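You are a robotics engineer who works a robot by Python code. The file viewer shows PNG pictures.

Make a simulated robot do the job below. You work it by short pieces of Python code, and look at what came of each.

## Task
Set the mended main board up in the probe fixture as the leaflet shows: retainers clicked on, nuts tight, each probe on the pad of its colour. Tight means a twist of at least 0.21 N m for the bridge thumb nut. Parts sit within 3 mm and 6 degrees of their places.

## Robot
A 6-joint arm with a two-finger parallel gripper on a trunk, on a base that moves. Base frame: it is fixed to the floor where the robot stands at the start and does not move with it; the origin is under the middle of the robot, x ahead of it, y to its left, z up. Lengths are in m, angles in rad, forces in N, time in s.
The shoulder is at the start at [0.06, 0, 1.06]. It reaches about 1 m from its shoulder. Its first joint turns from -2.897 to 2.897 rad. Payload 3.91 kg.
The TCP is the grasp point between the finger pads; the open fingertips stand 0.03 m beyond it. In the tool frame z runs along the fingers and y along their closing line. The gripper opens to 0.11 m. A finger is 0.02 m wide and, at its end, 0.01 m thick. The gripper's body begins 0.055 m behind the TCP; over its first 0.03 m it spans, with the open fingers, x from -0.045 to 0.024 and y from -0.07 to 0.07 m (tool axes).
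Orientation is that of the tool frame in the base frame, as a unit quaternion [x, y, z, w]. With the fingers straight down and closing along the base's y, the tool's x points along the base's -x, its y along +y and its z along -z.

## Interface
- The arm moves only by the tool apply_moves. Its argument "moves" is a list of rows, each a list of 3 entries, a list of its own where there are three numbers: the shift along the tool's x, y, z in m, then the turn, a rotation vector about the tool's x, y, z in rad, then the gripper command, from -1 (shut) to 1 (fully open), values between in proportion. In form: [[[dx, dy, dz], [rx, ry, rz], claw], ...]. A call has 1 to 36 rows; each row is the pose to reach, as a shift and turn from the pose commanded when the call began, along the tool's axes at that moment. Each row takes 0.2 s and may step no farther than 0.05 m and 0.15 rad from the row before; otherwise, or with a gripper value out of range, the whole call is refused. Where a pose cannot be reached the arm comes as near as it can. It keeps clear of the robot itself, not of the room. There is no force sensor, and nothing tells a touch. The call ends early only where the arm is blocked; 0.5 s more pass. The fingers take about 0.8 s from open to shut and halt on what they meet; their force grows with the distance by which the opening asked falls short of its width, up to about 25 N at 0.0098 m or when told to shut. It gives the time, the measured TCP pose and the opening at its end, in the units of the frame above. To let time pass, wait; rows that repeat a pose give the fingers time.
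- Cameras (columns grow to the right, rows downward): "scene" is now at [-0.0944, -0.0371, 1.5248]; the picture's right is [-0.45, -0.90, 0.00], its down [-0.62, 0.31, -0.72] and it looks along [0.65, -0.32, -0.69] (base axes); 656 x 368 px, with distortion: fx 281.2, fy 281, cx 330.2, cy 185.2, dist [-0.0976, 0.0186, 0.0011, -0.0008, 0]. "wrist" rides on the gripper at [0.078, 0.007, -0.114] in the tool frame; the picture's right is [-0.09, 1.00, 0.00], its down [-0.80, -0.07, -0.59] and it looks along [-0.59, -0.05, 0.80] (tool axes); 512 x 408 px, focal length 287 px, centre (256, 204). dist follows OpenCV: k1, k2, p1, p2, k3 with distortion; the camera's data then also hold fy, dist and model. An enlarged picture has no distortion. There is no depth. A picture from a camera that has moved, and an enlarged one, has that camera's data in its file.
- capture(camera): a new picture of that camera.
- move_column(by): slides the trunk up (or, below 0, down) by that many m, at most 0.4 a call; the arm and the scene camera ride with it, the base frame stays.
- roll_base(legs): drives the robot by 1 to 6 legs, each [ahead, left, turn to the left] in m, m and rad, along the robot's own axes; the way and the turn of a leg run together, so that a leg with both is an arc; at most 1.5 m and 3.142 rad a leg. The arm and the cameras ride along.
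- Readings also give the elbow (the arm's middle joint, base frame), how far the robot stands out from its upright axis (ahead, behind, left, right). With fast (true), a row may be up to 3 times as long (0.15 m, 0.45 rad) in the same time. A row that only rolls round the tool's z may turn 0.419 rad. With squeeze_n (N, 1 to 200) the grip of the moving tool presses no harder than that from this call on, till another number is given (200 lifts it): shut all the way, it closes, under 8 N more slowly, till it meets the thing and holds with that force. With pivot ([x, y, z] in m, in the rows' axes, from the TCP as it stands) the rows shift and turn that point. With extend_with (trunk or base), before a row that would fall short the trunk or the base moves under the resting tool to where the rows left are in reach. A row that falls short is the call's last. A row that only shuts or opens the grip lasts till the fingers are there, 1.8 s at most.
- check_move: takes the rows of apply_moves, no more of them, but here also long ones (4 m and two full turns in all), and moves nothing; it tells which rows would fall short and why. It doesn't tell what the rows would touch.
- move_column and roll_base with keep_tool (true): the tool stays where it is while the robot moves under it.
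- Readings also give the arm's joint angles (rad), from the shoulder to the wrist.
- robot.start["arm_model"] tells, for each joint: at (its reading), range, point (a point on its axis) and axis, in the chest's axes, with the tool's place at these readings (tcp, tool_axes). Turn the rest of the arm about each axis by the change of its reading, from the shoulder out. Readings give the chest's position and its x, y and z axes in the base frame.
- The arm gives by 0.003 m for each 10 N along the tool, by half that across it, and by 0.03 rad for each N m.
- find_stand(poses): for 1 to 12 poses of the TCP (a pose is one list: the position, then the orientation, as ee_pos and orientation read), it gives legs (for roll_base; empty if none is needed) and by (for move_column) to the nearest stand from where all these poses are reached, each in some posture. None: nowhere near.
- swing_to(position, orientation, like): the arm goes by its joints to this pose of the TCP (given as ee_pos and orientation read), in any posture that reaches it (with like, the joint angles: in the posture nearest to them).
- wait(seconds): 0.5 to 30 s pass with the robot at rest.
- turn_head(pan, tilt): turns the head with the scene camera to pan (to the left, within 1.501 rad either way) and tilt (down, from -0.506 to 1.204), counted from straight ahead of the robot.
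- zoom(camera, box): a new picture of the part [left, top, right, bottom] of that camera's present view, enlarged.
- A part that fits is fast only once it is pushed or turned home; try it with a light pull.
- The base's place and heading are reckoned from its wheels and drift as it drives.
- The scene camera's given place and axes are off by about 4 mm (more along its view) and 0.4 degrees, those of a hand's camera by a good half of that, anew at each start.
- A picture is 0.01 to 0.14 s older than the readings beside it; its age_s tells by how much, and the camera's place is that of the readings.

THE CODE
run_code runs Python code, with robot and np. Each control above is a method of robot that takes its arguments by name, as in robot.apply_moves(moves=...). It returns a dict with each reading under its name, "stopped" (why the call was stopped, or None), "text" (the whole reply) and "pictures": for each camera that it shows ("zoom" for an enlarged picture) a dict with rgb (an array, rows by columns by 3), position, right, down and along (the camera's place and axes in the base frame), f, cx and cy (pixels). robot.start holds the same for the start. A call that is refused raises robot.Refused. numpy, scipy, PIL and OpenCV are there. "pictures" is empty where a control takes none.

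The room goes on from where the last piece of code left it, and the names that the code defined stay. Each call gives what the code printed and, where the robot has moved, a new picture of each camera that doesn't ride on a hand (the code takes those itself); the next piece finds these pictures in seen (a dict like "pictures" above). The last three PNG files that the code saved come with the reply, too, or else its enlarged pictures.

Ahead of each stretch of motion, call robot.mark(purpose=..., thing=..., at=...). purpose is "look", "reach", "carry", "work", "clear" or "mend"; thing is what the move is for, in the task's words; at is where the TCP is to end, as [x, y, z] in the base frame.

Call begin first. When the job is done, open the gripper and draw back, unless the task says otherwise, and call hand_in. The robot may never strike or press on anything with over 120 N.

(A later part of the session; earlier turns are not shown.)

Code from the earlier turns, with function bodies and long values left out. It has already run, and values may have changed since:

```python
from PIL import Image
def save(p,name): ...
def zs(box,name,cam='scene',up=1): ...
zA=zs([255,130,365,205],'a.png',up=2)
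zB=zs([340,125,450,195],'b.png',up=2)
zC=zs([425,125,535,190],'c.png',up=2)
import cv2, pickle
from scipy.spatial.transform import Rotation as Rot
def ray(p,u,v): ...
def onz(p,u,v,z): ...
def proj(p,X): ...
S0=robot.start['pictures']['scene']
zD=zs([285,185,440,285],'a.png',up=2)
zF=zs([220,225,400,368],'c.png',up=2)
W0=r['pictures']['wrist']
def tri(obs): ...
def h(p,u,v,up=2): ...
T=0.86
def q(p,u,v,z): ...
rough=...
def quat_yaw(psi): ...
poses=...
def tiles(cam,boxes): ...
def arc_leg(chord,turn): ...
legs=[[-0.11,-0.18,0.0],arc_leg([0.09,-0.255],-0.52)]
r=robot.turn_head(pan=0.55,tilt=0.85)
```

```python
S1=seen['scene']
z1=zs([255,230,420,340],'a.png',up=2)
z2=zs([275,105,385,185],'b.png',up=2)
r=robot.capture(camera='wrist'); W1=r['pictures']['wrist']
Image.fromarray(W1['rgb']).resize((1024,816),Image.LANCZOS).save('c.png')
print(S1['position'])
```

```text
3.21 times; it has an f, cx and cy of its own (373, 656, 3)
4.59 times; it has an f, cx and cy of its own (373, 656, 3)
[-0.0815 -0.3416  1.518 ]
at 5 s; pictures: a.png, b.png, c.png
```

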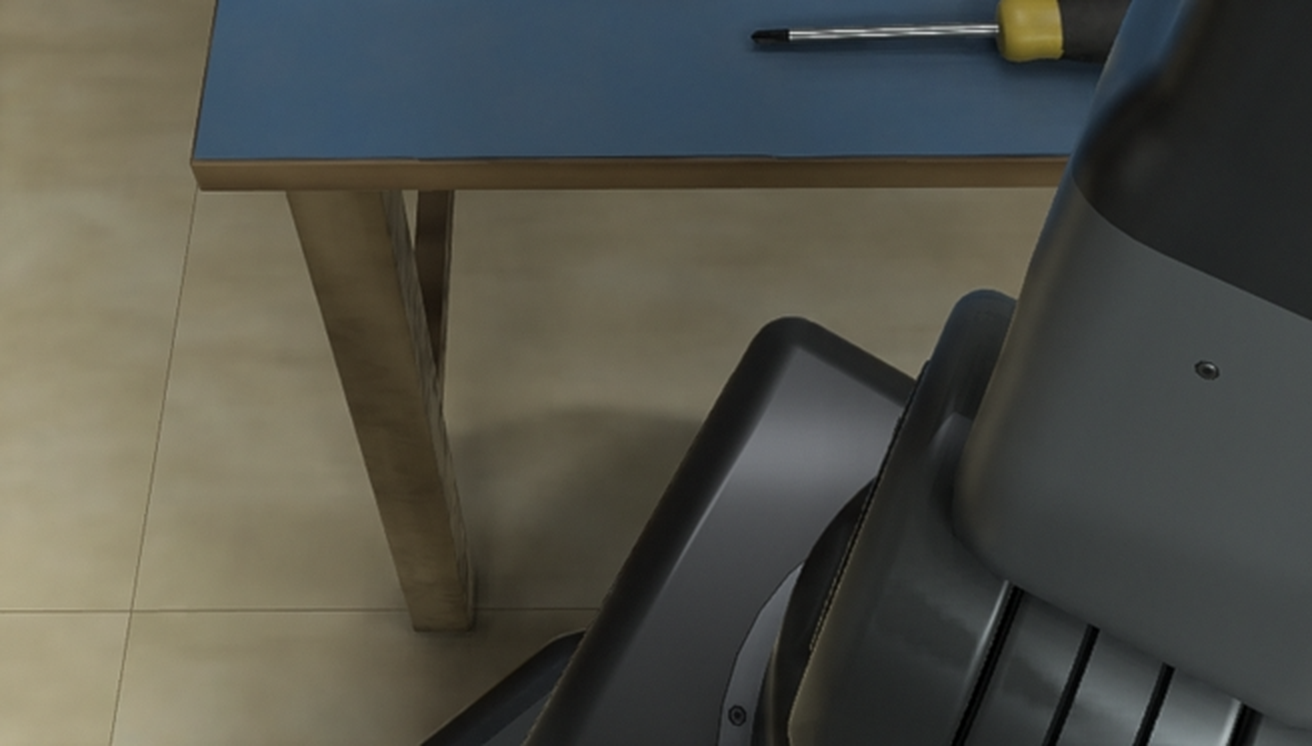

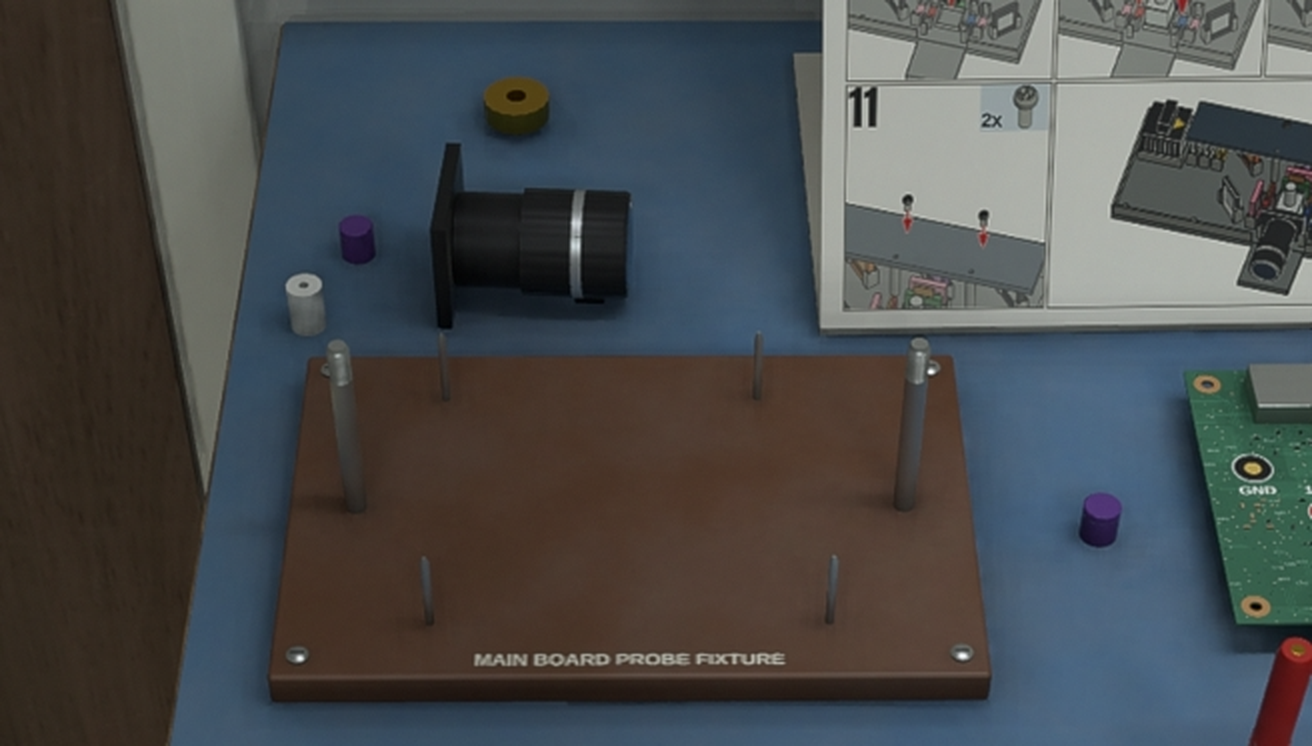

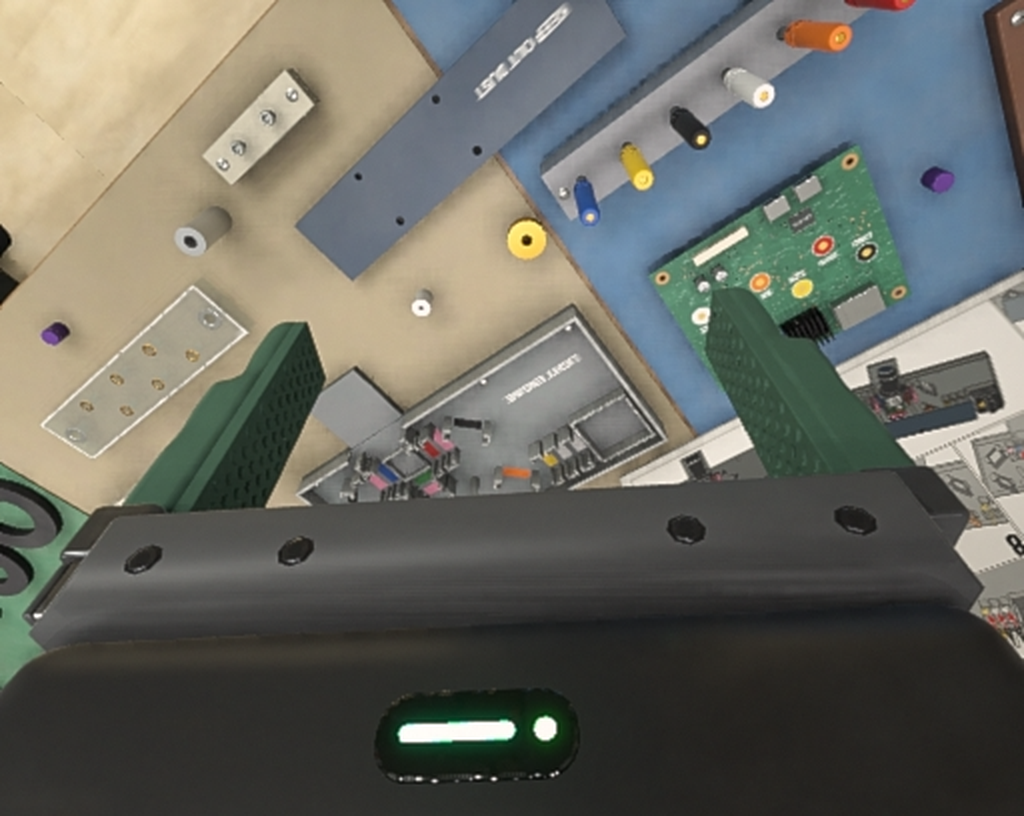

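```python
print('edge',q(z1,192,161,T),q(z1,790,157,T),q(z1,1060,155,T))
print('leg foot',q(z1,415,631,0),q(z1,471,630,0))
print('plate corner',[q(z1,792,317,z) for z in (0.84,0.86,0.88,0.9)])
print('base',[q(z1,*uv,z)[:2]-[-0.0145,-0.429] for uv in [(560,636),(425,743)] for z in (0.2,0.3)])
print('nut1',q(z2,516,95,T+.012),'ret2',tri([h(z2,1102,505),h(W1,940,180)]))
print('bFL',tri([h(z2,1255,606),h(W1,850,161)]),'bBL',tri([h(z2,1207,383),h(W1,898,292)]))
print('postL',q(z2,355,508,T+.012),'postR',q(z2,904,505,T+.012))
```

```text
edge [ 0.2508 -0.1621  0.86  ] [ 0.2629 -0.3997  0.86  ] [ 0.2684 -0.5073  0.86  ]
leg foot [ 0.299  -0.1769  0.    ] [ 0.3016 -0.22    0.    ]
plate corner [array([ 0.2057, -0.4007,  0.84  ]), array([ 0.1973, -0.3989,  0.86  ]), array([ 0.1888, -0.3972,  0.88  ]), array([ 0.1803, -0.3955,  0.9   ])]
base [array([0.2645, 0.1331]), array([0.2394, 0.1296]), array([0.1973, 0.2164]), array([0.1772, 0.2067])]
nut1 [ 0.8533 -0.24    0.872 ] ret2 (array([ 0.6184, -0.4768,  0.8578]), array([0.0045, 0.0045]))
bFL (array([ 0.5681, -0.527 ,  0.8599]), array([0.0033, 0.0033])) bBL (array([ 0.6897, -0.5215,  0.8581]), array([0.0034, 0.0034]))
postL [ 0.5958 -0.2021  0.872 ] postR [ 0.6059 -0.4007  0.872 ]
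at 5 s; pictures: none, as the robot has not moved
```

```python
def wtiles(n=3,rows=((0,136),(120,256))):
    out=[]
    for t,b in rows:
        for i in range(n):
            out.append(robot.zoom(camera='wrist',box=[i*171-(1 if i==2 else 0),t,(i+1)*171-(1 if i==2 else 0),b])['pictures']['zoom'])
    return out
W1T=wtiles()
r=robot.roll_base(legs=[[0.033,0.040,0.0]]);print(r['text'])
last=r
r=robot.capture(camera='wrist'); W2=r['pictures']['wrist']
print(r['text'])
z3=zs([255,230,420,360],'a.png',up=1)
```

```text
time: 6.4
ee_pos: [0.4708, -0.6905, 1.1602]
orientation: [0.251, 0.968, 0.0, -0.001]
gripper_width: 0.11
joint angles: [-0.066, 0.368, 0.0, 1.382, 0.0, 1.391, 0.066]
elbow: [0.1856, -0.4848, 1.4799]
trunk travel left (down, up): [-0.475, 0.065]
robot x, y, heading: [0.0323, -0.4107, -0.508]
stands out: [0.563, 0.28, 0.28, 0.28]
chest position: [0.0355, -0.4085, 1.0596]
chest axes: [[0.8741, -0.4857, -0.001], [0.4857, 0.8741, -0.0002], [0.001, -0.0004, 1.0]]
head pan, tilt: [0.548, 0.85]
taken
2.70 times; it has an f, cx and cy of its own (373, 656, 3)
at 6 s; pictures: scene, a.png
```

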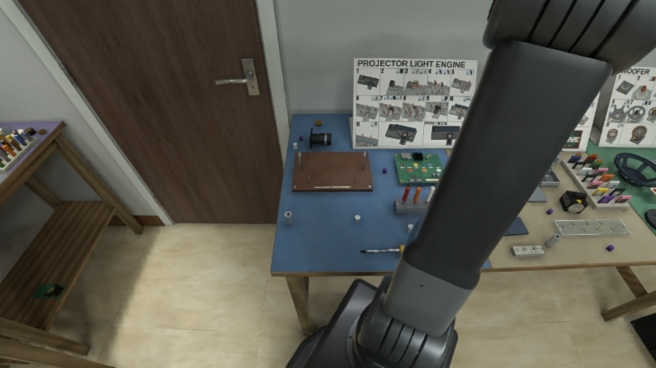

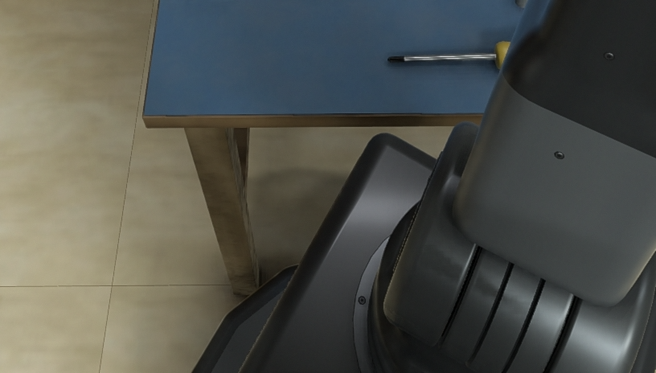

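```python
import time
print(last['orientation'], last['joint angles'], last['ee_pos'])
def mosaic(cam,box,s=6):
    W,H=(512,408) if cam=='wrist' else (656,368)
    l,t,rr,b=box; l=max(0,l);t=max(0,t);rr=min(W,rr);b=min(H,b)
    if cam=='wrist': tw,th=W/s,H/s
    else: tw,th=W/s*0.8,H/s*0.8
    ov=2 if cam=='wrist' else 8
    nx=max(1,int(np.ceil((rr-l-ov)/(tw-ov)))); ny=max(1,int(np.ceil((b-t-ov)/(th-ov))))
    ps=[]
    for j in range(ny):
        for i in range(nx):
            x0=l+(rr-l-tw)*(i/(nx-1) if nx>1 else .5); y0=t+(b-t-th)*(j/(ny-1) if ny>1 else .5)
            x0=min(max(0,x0),W-tw); y0=min(max(0,y0),H-th)
            ps.append(robot.zoom(camera=cam,box=[float(x0),float(y0),float(x0+tw),float(y0+th)])['pictures']['zoom'])
    f=286.8*s if cam=='wrist' else 281.2*s
    ex=np.array([[(0-p['cx'])/p['f']*f,(0-p['cy'])/p['f']*f,(p['rgb'].shape[1]-p['cx'])/p['f']*f,(p['rgb'].shape[0]-p['cy'])/p['f']*f] for p in ps])
    x0,y0=np.floor(ex[:,:2].min(0)); x1,y1=np.ceil(ex[:,2:].max(0))
    w,hh=int(x1-x0),int(y1-y0); cx,cy=-x0-.5,-y0-.5
    acc=np.zeros((hh,w,3),np.float32); ws=np.zeros((hh,w),np.float32)
    for p in ps:
        k=f/p['f']; M=np.array([[k,0,cx-k*(p['cx']-.5)],[0,k,cy-k*(p['cy']-.5)]])
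        im=cv2.warpAffine(p['rgb'].astype(np.float32),M,(w,hh),flags=cv2.INTER_CUBIC,borderMode=cv2.BORDER_REPLICATE)
        m=np.zeros(p['rgb'].shape[:2],np.uint8);m[1:-1,1:-1]=1
        m=np.minimum(cv2.distanceTransform(m,cv2.DIST_L1,3),10)
        m=cv2.warpAffine(m,M,(w,hh)); acc+=im*m[...,None]; ws+=m
    out={k:np.array(ps[0][k],float) for k in ('position','right','down','along')}
    out.update(rgb=np.clip(acc/np.maximum(ws,1e-6)[...,None],0,255).astype(np.uint8),f=f,cx=cx,cy=cy,cam=cam)
    return out
t0=time.time()
SM=mosaic('scene',[275,110,455,240]); print(time.time()-t0,SM['rgb'].shape)
save(SM,'a.png')
WM2=mosaic('wrist',[0,0,512,255],s=4); print(time.time()-t0,WM2['rgb'].shape)
save(WM2,'b.png')
SM2=mosaic('scene',[500,180,645,270]); save(SM2,'c.png')
```

```text
[0.251, 0.968, 0.0, -0.001] [-0.066, 0.368, 0.0, 1.382, 0.0, 1.391, 0.066] [0.4708, -0.6905, 1.1602]
6.316859245300293 (807, 1106, 3)
18.17886233329773 (1020, 2048, 3)
at 6 s; pictures: a.png, c.png
```

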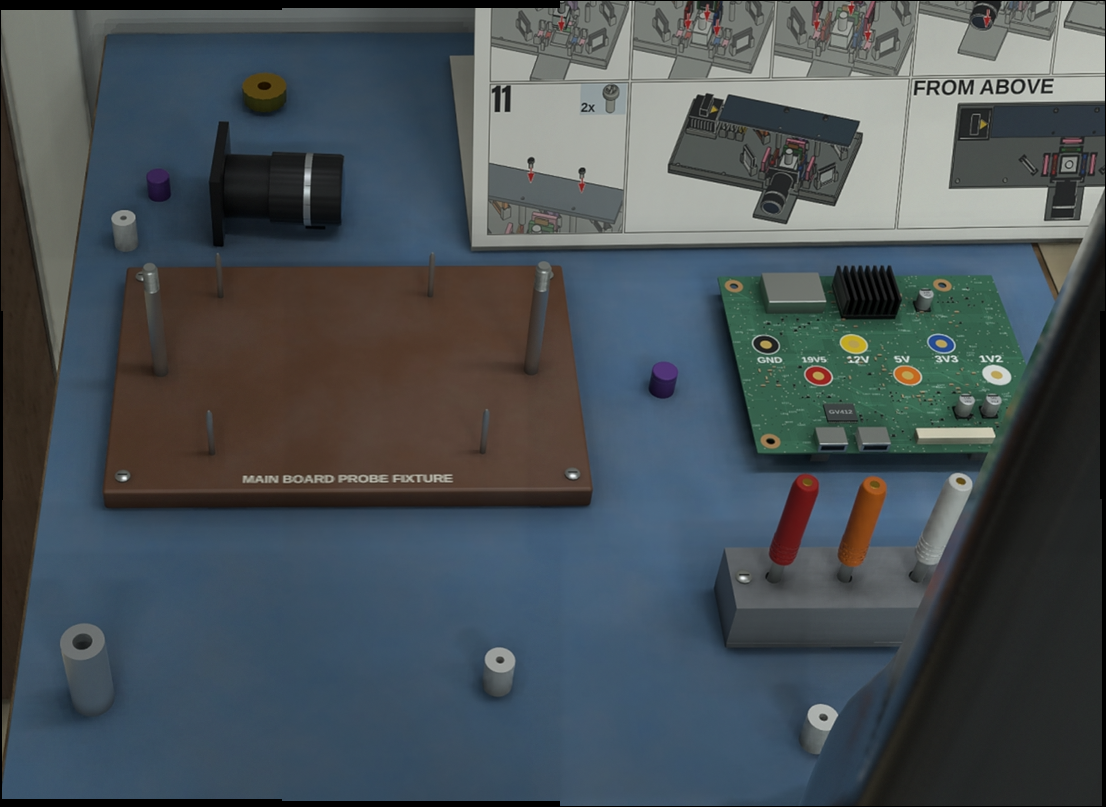

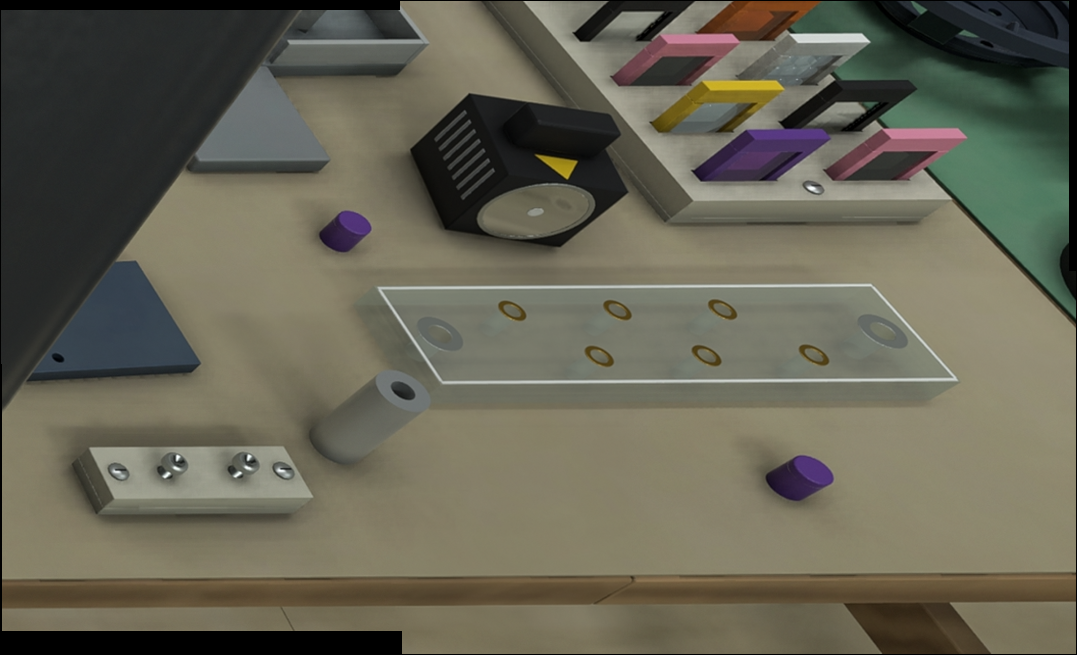

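```python
from PIL import ImageDraw
def show(p,name,box=None,k=None,marks=(),curves=(),gamma=1.0,maxw=1300):
    im=p['rgb']; H,W=im.shape[:2]
    if box is None: box=[0,0,W,H]
    l,t,r_,b=[int(round(x)) for x in box]; l=max(l,0);t=max(t,0);r_=min(r_,W);b=min(b,H)
    c=im[t:b,l:r_]
    if gamma!=1: c=(255*(c/255.)**gamma).astype(np.uint8)
    if k is None: k=min(maxw/(r_-l),1000/(b-t),6)
    I=Image.fromarray(c).resize((int(round((r_-l)*k)),int(round((b-t)*k))),Image.LANCZOS if k<1 else Image.BICUBIC)
    d=ImageDraw.Draw(I)
    f=lambda u,v:((u-l+.5)*k-.5,(v-t+.5)*k-.5)
    step=[s for s in (5,10,20,50,100,200,500) if s*k>=55][0]
    for u in range((l//step+1)*step,r_,step):
        x=f(u,0)[0]; d.line([(x,0),(x,7)],fill=(255,255,0)); d.text((x+2,6),str(u),fill=(255,255,0))
    for v in range((t//step+1)*step,b,step):
        y=f(0,v)[1]; d.line([(0,y),(7,y)],fill=(255,255,0)); d.text((9,y-5),str(v),fill=(255,255,0))
    for m in marks:
        x,y=f(*m[:2]); d.line([(x-5,y),(x+5,y)],fill=(255,0,0)); d.line([(x,y-5),(x,y+5)],fill=(255,0,0))
        if len(m)>2: d.text((x+6,y),str(m[2]),fill=(255,80,80))
    for cv in curves:
        for u,v in cv:
            x,y=f(u,v); d.ellipse([x-.7,y-.7,x+.7,y+.7],fill=(255,0,0))
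    if name: I.save(name)
    return I
show(WM2,'a.png',[0,0,1100,1020]); show(WM2,'b.png',[950,0,2048,1020])
R0=Rot.from_quat([0,1,0,0])
def Ry(psi): return Rot.from_euler('z',psi)*R0
def camR(p): return np.stack([p['right'],p['down'],p['along']],1)
Rtc=R0.inv().as_matrix()@camR(W0); ptc=R0.inv().apply(W0['position']-np.array(robot.start['ee_pos']))
print(Rtc,ptc)
Rl=Rot.from_quat(last['orientation'])
print(Rl.inv().as_matrix()@camR(W2), Rl.inv().apply(W2['position']-last['ee_pos']))
```

```text
[[-0.088  -0.8015 -0.5915]
 [ 0.9961 -0.0713 -0.0518]
 [-0.0007 -0.5938  0.8046]] [ 0.0775  0.0059 -0.1142]
[[-0.088  -0.8012 -0.592 ]
 [ 0.9962 -0.0716 -0.0512]
 [-0.0015 -0.5941  0.8044]] [ 0.0786  0.0064 -0.1144]
at 6 s; pictures: a.png, b.png
```

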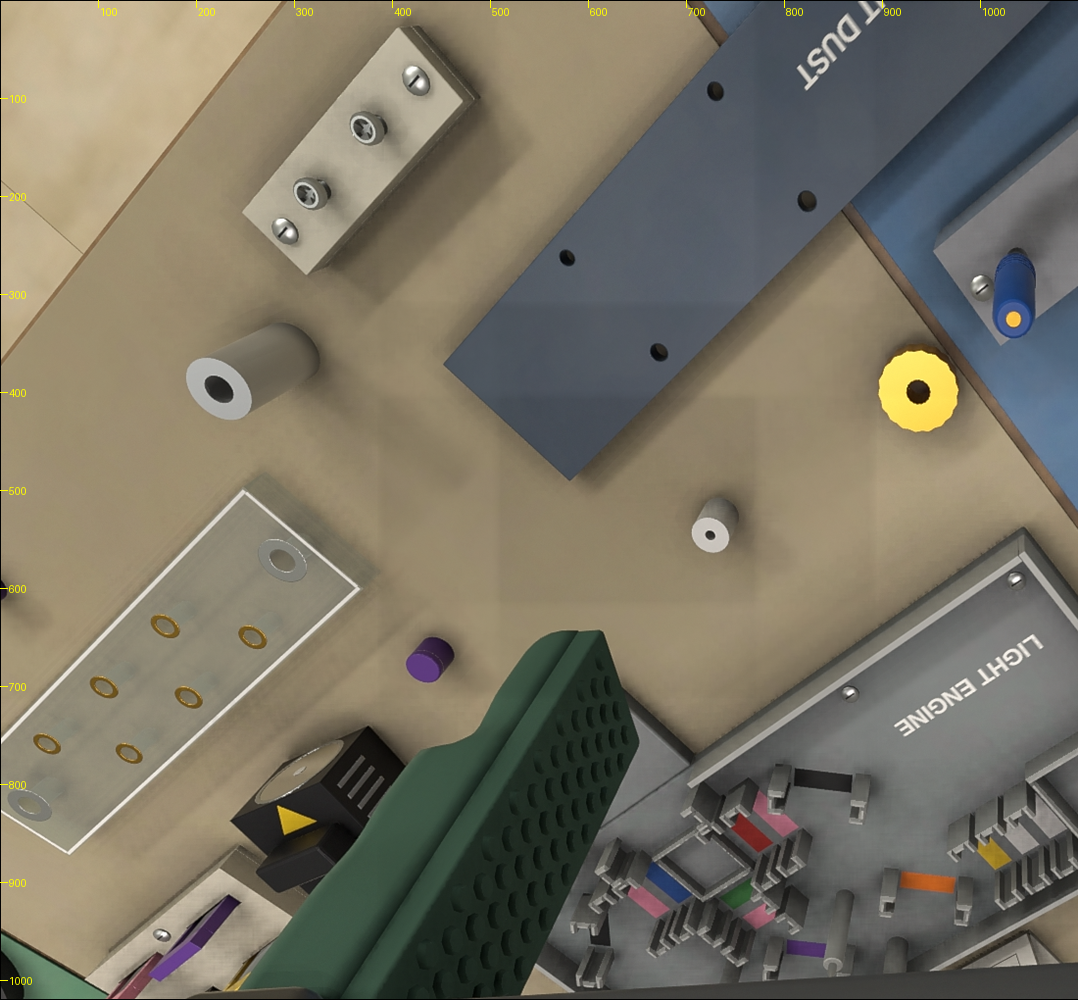

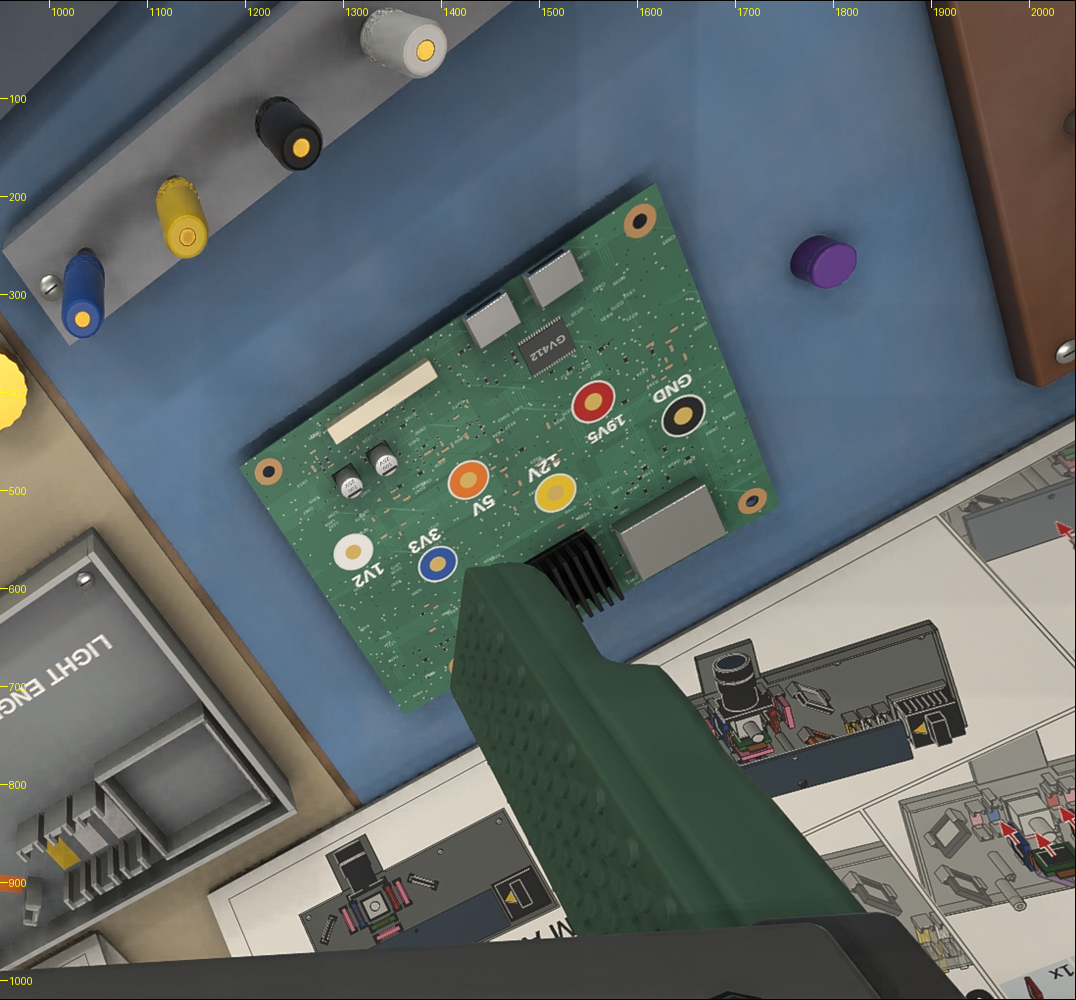

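```python
from scipy.spatial.transform import Slerp
from scipy.interpolate import CubicSpline
class St: pass
C=St(); C.p=np.array([0.4706,-0.6906,1.1598]); C.R=Ry(-0.508); C.w=0.11; C.log=[]; C.last=last
def gcmd(w): return float(np.clip(2*w/0.11-1,-1,1))
def send(poses,**kw):
    # poses: list of (p,R,w) in the base frame
    res=None
    while poses:
        part,poses=poses[:36],poses[36:]
        rows=[[[float(x) for x in C.R.inv().apply(p-C.p)],[float(x) for x in (C.R.inv()*R).as_rotvec()],gcmd(w)] for p,R,w in part]
        res=robot.apply_moves(moves=rows,**kw)
        C.p,C.R,C.w=np.array(part[-1][0],float),part[-1][1],part[-1][2]; C.last=res
        e=np.array(res['ee_pos'])-C.p; er=(Rot.from_quat(res['orientation'])*C.R.inv()).as_rotvec()
        C.log.append((C.p.copy(),C.R,C.w,{k:v for k,v in res.items() if k!='pictures'}))
        print('t',res['time'],'rows',len(rows),'cmd',C.p,'err mm',np.round(e*1e3,1),'mrad',np.round(er*1e3,0),'w',res['gripper_width'],'chest z',res['chest position'][2],'stopped',res['stopped'])
        if res['stopped']: print(res['text']); raise RuntimeError('stopped')
    return res
def plan(wps,v=0.04,wr=0.13,blend=0.03,nmin=2,start=None):
    # wps: list of (p,R,w); corners are rounded, speed eases in and out
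    P=[start or (C.p,C.R,C.w)]+[(np.array(p,float),R,w) for p,R,w in wps]
    L=[max(np.linalg.norm(b[0]-a[0])/v,(a[1].inv()*b[1]).magnitude()/wr,1e-3) for a,b in zip(P,P[1:])]
    s=np.r_[0,np.cumsum(L)]; X=np.array([p[0] for p in P]); sl=Slerp(s,Rot.concatenate([p[1] for p in P])); Wd=[p[2] for p in P]
    def pos(t):
        for i in range(1,len(P)-1):
            b=min(blend/v,L[i-1]*.5,L[i]*.5)
            if abs(t-s[i])<b:
                u=(t-s[i]+b)/(2*b); A=np.array([np.interp(s[i]-b,s,X[:,k]) for k in range(3)]);B=np.array([np.interp(s[i]+b,s,X[:,k]) for k in range(3)])
                return (1-u)**2*A+2*u*(1-u)*X[i]+u*u*B
        return np.array([np.interp(t,s,X[:,k]) for k in range(3)])
    n=max(nmin,int(np.ceil(s[-1]+1.2)))
    sp=np.array([min(1,0.55+0.45*i,0.35+0.4*(n-1-i)) for i in range(n)]); ts=np.cumsum(sp)/sp.sum()*s[-1]; ts[-1]=s[-1]; ts=np.minimum(ts,s[-1])
    return [(pos(t),sl([t])[0],float(np.interp(t,s,Wd))) for t in ts]
def go(wps,v=0.04,wr=0.13,blend=0.03,nmin=2,**kw): return send(plan(wps,v,wr,blend,nmin),**kw)
def grip(w,**kw): return send([(C.p,C.R,w)],**kw)
PICS={}
def wshot(name,box=(0,0,512,255),s=4):
    p=mosaic('wrist',box,s); p.update(cmd=(C.p.copy(),C.R),ee=np.array(C.last['ee_pos']),quat=np.array(C.last['orientation']),w=C.last['gripper_width'],name=name)
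    PICS[name]=p; return p
WM2.update(cmd=(C.p.copy(),C.R),ee=np.array(last['ee_pos']),quat=np.array(last['orientation']),w=.11,name='w0'); PICS['w0']=WM2
sp2=onz(SM,500,659,0.88); print(sp2)
PSI=0.047
robot.mark(purpose='reach',thing='spacer',at=[float(sp2[0]),float(sp2[1]),0.898])
go([([0.425,-0.43,1.07],Ry(PSI),0.04)])
p=wshot('w1'); show(p,'a.png')
```

```text
[ 0.4115 -0.3796  0.88  ]
t 8.7 rows 9 cmd [ 0.425 -0.43   1.07 ] err mm [-2.3  0.5  2.9] mrad [-4.  2.  1.] w 0.0403 chest z 1.0601 stopped None
at 9 s; pictures: scene, a.png
```

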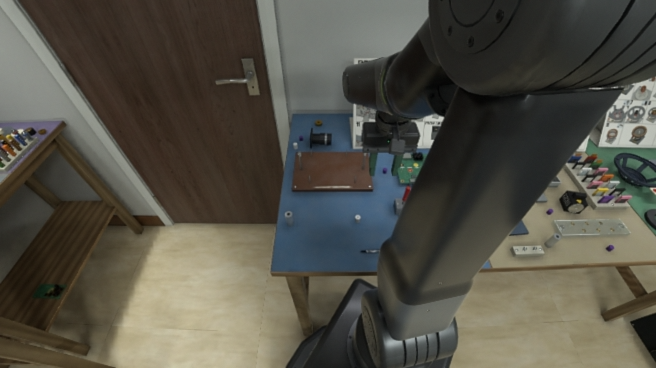

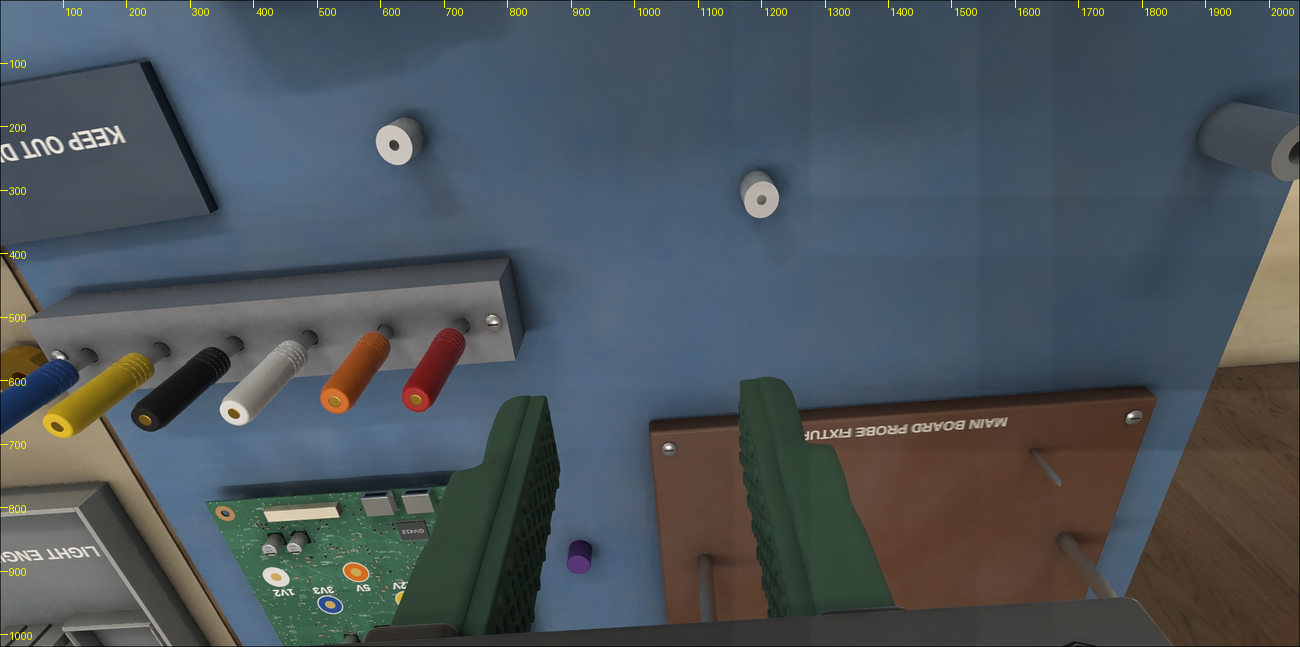

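```python
from scipy.optimize import least_squares
from scipy.ndimage import map_coordinates, gaussian_filter1d
def samp(p,U,V):
    return np.stack([map_coordinates(p['rgb'][...,k],[V,U],order=1,mode='nearest',output=np.float32) for k in range(3)],-1)
def edges(p,pts,nrm,W,sig=1.0,col=None,tan=1.5):
    # strongest colour step along each normal, subpixel
    s=np.arange(-W-3,W+3.01,0.25); tg=np.stack([-nrm[:,1],nrm[:,0]],1)
    I=0
    for a in (-tan,0,tan):
        Q=pts[:,None,:]+a*tg[:,None,:]+s[None,:,None]*nrm[:,None,:]
        I=I+samp(p,Q[...,0],Q[...,1])/3
    G=gaussian_filter1d(I,sig/0.25,axis=1,order=1,mode='nearest')/0.25
    g=np.linalg.norm(G,axis=2) if col is None else np.maximum(G@np.array(col,float),0)
    g[:,np.abs(s)>W]=0
    i=np.clip(g.argmax(1),1,len(s)-2); k=np.arange(len(pts))
    a,b,c=g[k,i-1],g[k,i],g[k,i+1]; off=np.where((a>0)&(c>0),0.5*(a-c)/np.minimum(a-2*b+c,-1e-9),0)
    d=s[i]+0.25*np.clip(off,-1,1)
    H,Wd=p['rgb'].shape[:2]; E=pts+d[:,None]*nrm
    ok=(a>0)&(c>0)&(E[:,0]>2)&(E[:,1]>2)&(E[:,0]<Wd-3)&(E[:,1]<H-3)
    return E,np.where(ok,b,0)
def circ(c,r,th): return np.array(c)+r*np.stack([np.cos(th),np.sin(th),0*th],1)
def rays(p,E):
    d=np.c_[(E[:,0]-p['cx'])/p['f'],(E[:,1]-p['cy'])/p['f'],np.ones(len(E))]@camR(p).T
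    return d
def planepts(p,E,z):
    d=rays(p,E); return p['position']+d*((z-p['position'][2])/d[:,2])[:,None]
def fitc(p,c,r,Ws=(8,4,2.5),arc=None,col=None,fixr=False,n=90,thr=1.5):
    # horizontal circle at height c[2]; arc: list of angle ranges in degrees (base frame)
    c=np.array(c,float); th=np.linspace(0,2*np.pi,n,endpoint=False) if arc is None else np.concatenate([np.radians(np.linspace(a,b,n//len(arc))) for a,b in arc])
    for W in Ws:
        P=proj(p,circ(c,r,th)); P2=proj(p,circ(c,r,th+1e-3)); t=P2-P; t/=np.linalg.norm(t,axis=1)[:,None]
        N=np.stack([t[:,1],-t[:,0]],1); N*=np.sign(((P-proj(p,c))*N).sum(1))[:,None]
        E,g=edges(p,P,N,W,col=col); m=g>thr
        Q=planepts(p,E[m],c[2])[:,:2]; px=np.linalg.norm(c-p['position'])/p['f']
        f=lambda x:(np.linalg.norm(Q-x[:2],axis=1)-(r if fixr else x[2]))/px
        s=least_squares(f,[c[0],c[1],r],loss='cauchy',f_scale=max(0.4,W/5),x_scale=1e-3)
        c[:2]=s.x[:2]; r=r if fixr else s.x[2]
    return dict(c=c,r=r,uv=proj(p,c),res=float(np.median(np.abs(s.fun))),n=int(m.sum()),E=E[m],ratio=r/abs(p['position'][2]-c[2]))
def fc(p,u,v,z,r,**k): return fitc(p,onz(p,u,v,z),r,**k)
w0,w1=PICS['w0'],PICS['w1']
a=fc(w1,1200,315,.88,.0065); b=fc(SM,500,659,.88,.0065,Ws=(4,2,2))
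for x in (a,b): print(x['c'],x['r'],x['res'],x['n'])
print(tri([(w1,*a['uv']),(SM,*b['uv'])]))
ah=fitc(w1,a['c'],.0018,Ws=(3,2)); print(ah['c'],ah['r'])
# points seen in both wrist views
for nm,u0,u1,r_ in [('bFR',(1223,481),(354,809),.005),('white',(1310,562),(435,909),.0075),('blue',(1396,575),(520,953),.0075),('orange',(1427,489),(560,902),.0075),('ptop_or',None,None,0)][:4]:
    a0=fc(w0,*u0,.872,r_,Ws=(4,2)); a1=fc(w1,*u1,.872,r_,Ws=(4,2))
    print(nm,tri([(w0,*a0['uv']),(w1,*a1['uv'])]),a0['r'],a1['r'],a0['res'],a1['res'])
show(w1,'a.png',[1120,240,1280,380],curves=[a['E'],ah['E']])
```

```text
[ 0.4156 -0.3874  0.88  ] 0.006804126930872336 0.039113267994505374 90
[ 0.4112 -0.3794  0.88  ] 0.006930477829890125 0.03670505431158157 90
(array([ 0.4204, -0.3831,  0.8646]), array([0.0026, 0.0026]))
[ 0.4156 -0.3875  0.88  ] 0.001868037234247132
bFR (array([ 0.5702, -0.6704,  0.8646]), array([0.0005, 0.0005])) 0.0050273797229732865 0.00495646134487832 0.04094666338801495 0.03923149343808442
white (array([ 0.6169, -0.6583,  0.8646]), array([0.0007, 0.0007])) 0.0074906543592271 0.007398737203186164 0.02512139414692488 0.039992384268082236
blue (array([ 0.6399, -0.6331,  0.8649]), array([0.0008, 0.0008])) 0.007654227706593495 0.007593933249146609 0.10386489614348184 0.17814799061281897
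orange (array([ 0.6145, -0.6101,  0.8651]), array([0.0008, 0.0008])) 0.007582079124398134 0.007515202051827732 0.060754631043790405 0.10157521159055038
at 9 s; pictures: a.png
```

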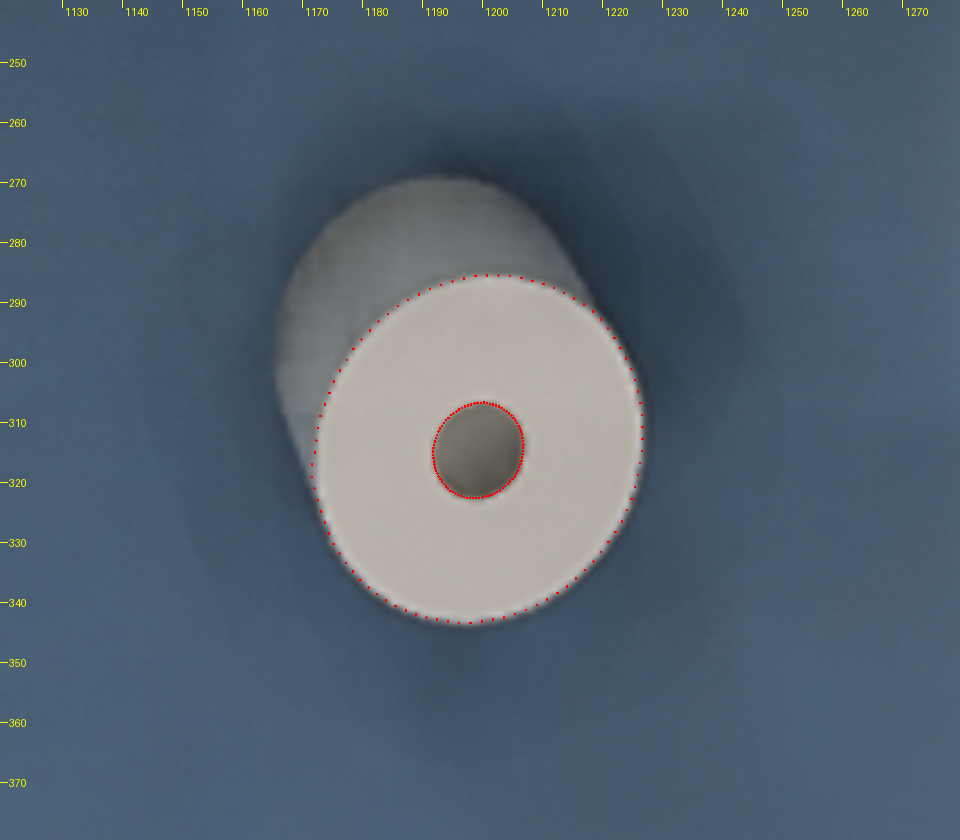

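```python
go([([0.4185,-0.387,0.94],Ry(PSI),0.034)])
p=wshot('w2'); show(p,'a.png')
w2=p
a2=fc(w2,*proj(w2,[0.4167,-0.3868,0.875]),.875,.007,Ws=(25,8,4,2.5))
print(a2['c'],a2['r'],a2['res'],tri([(w1,*a['uv']),(w2,*a2['uv'])]))
```

```text
t 11.3 rows 5 cmd [ 0.4185 -0.387   0.94  ] err mm [-1.1  0.8  0.4] mrad [-0.  2.  1.] w 0.0344 chest z 1.0601 stopped None
[ 0.4164 -0.386   0.875 ] 0.006838870724205972 0.0699325144040068 (array([ 0.4178, -0.3862,  0.8712]), array([0.0002, 0.0002]))
at 11 s; pictures: scene, a.png
```

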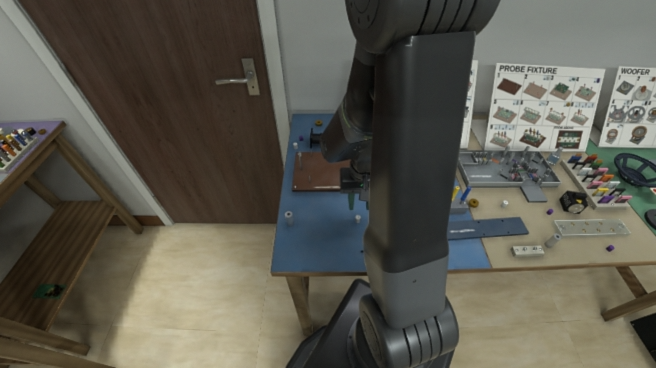

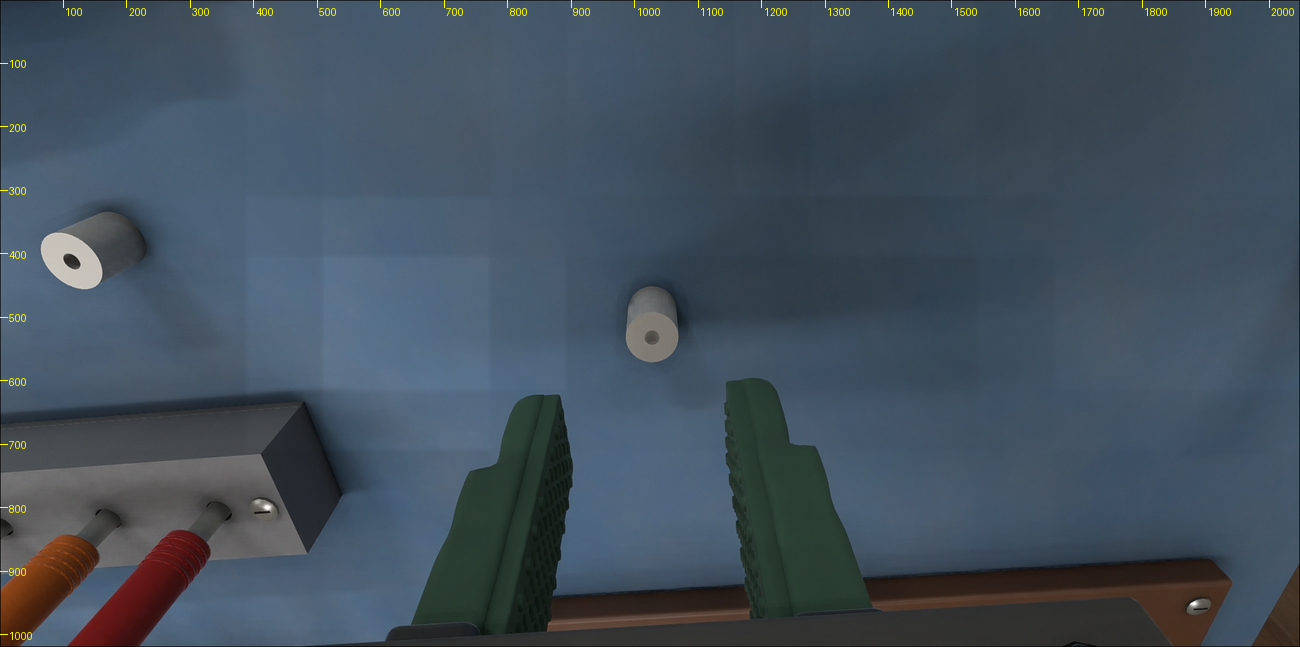

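```python
LM=mosaic('scene',[485,60,605,155]); show(LM,'a.png')
SM3=mosaic('scene',[440,165,560,250])
show(w2,'b.png',[700,400,1350,850])
show(w0,'c.png',[1350,520,1750,820],gamma=0.7)
```

```text
at 11 s; pictures: a.png, b.png, c.png
```

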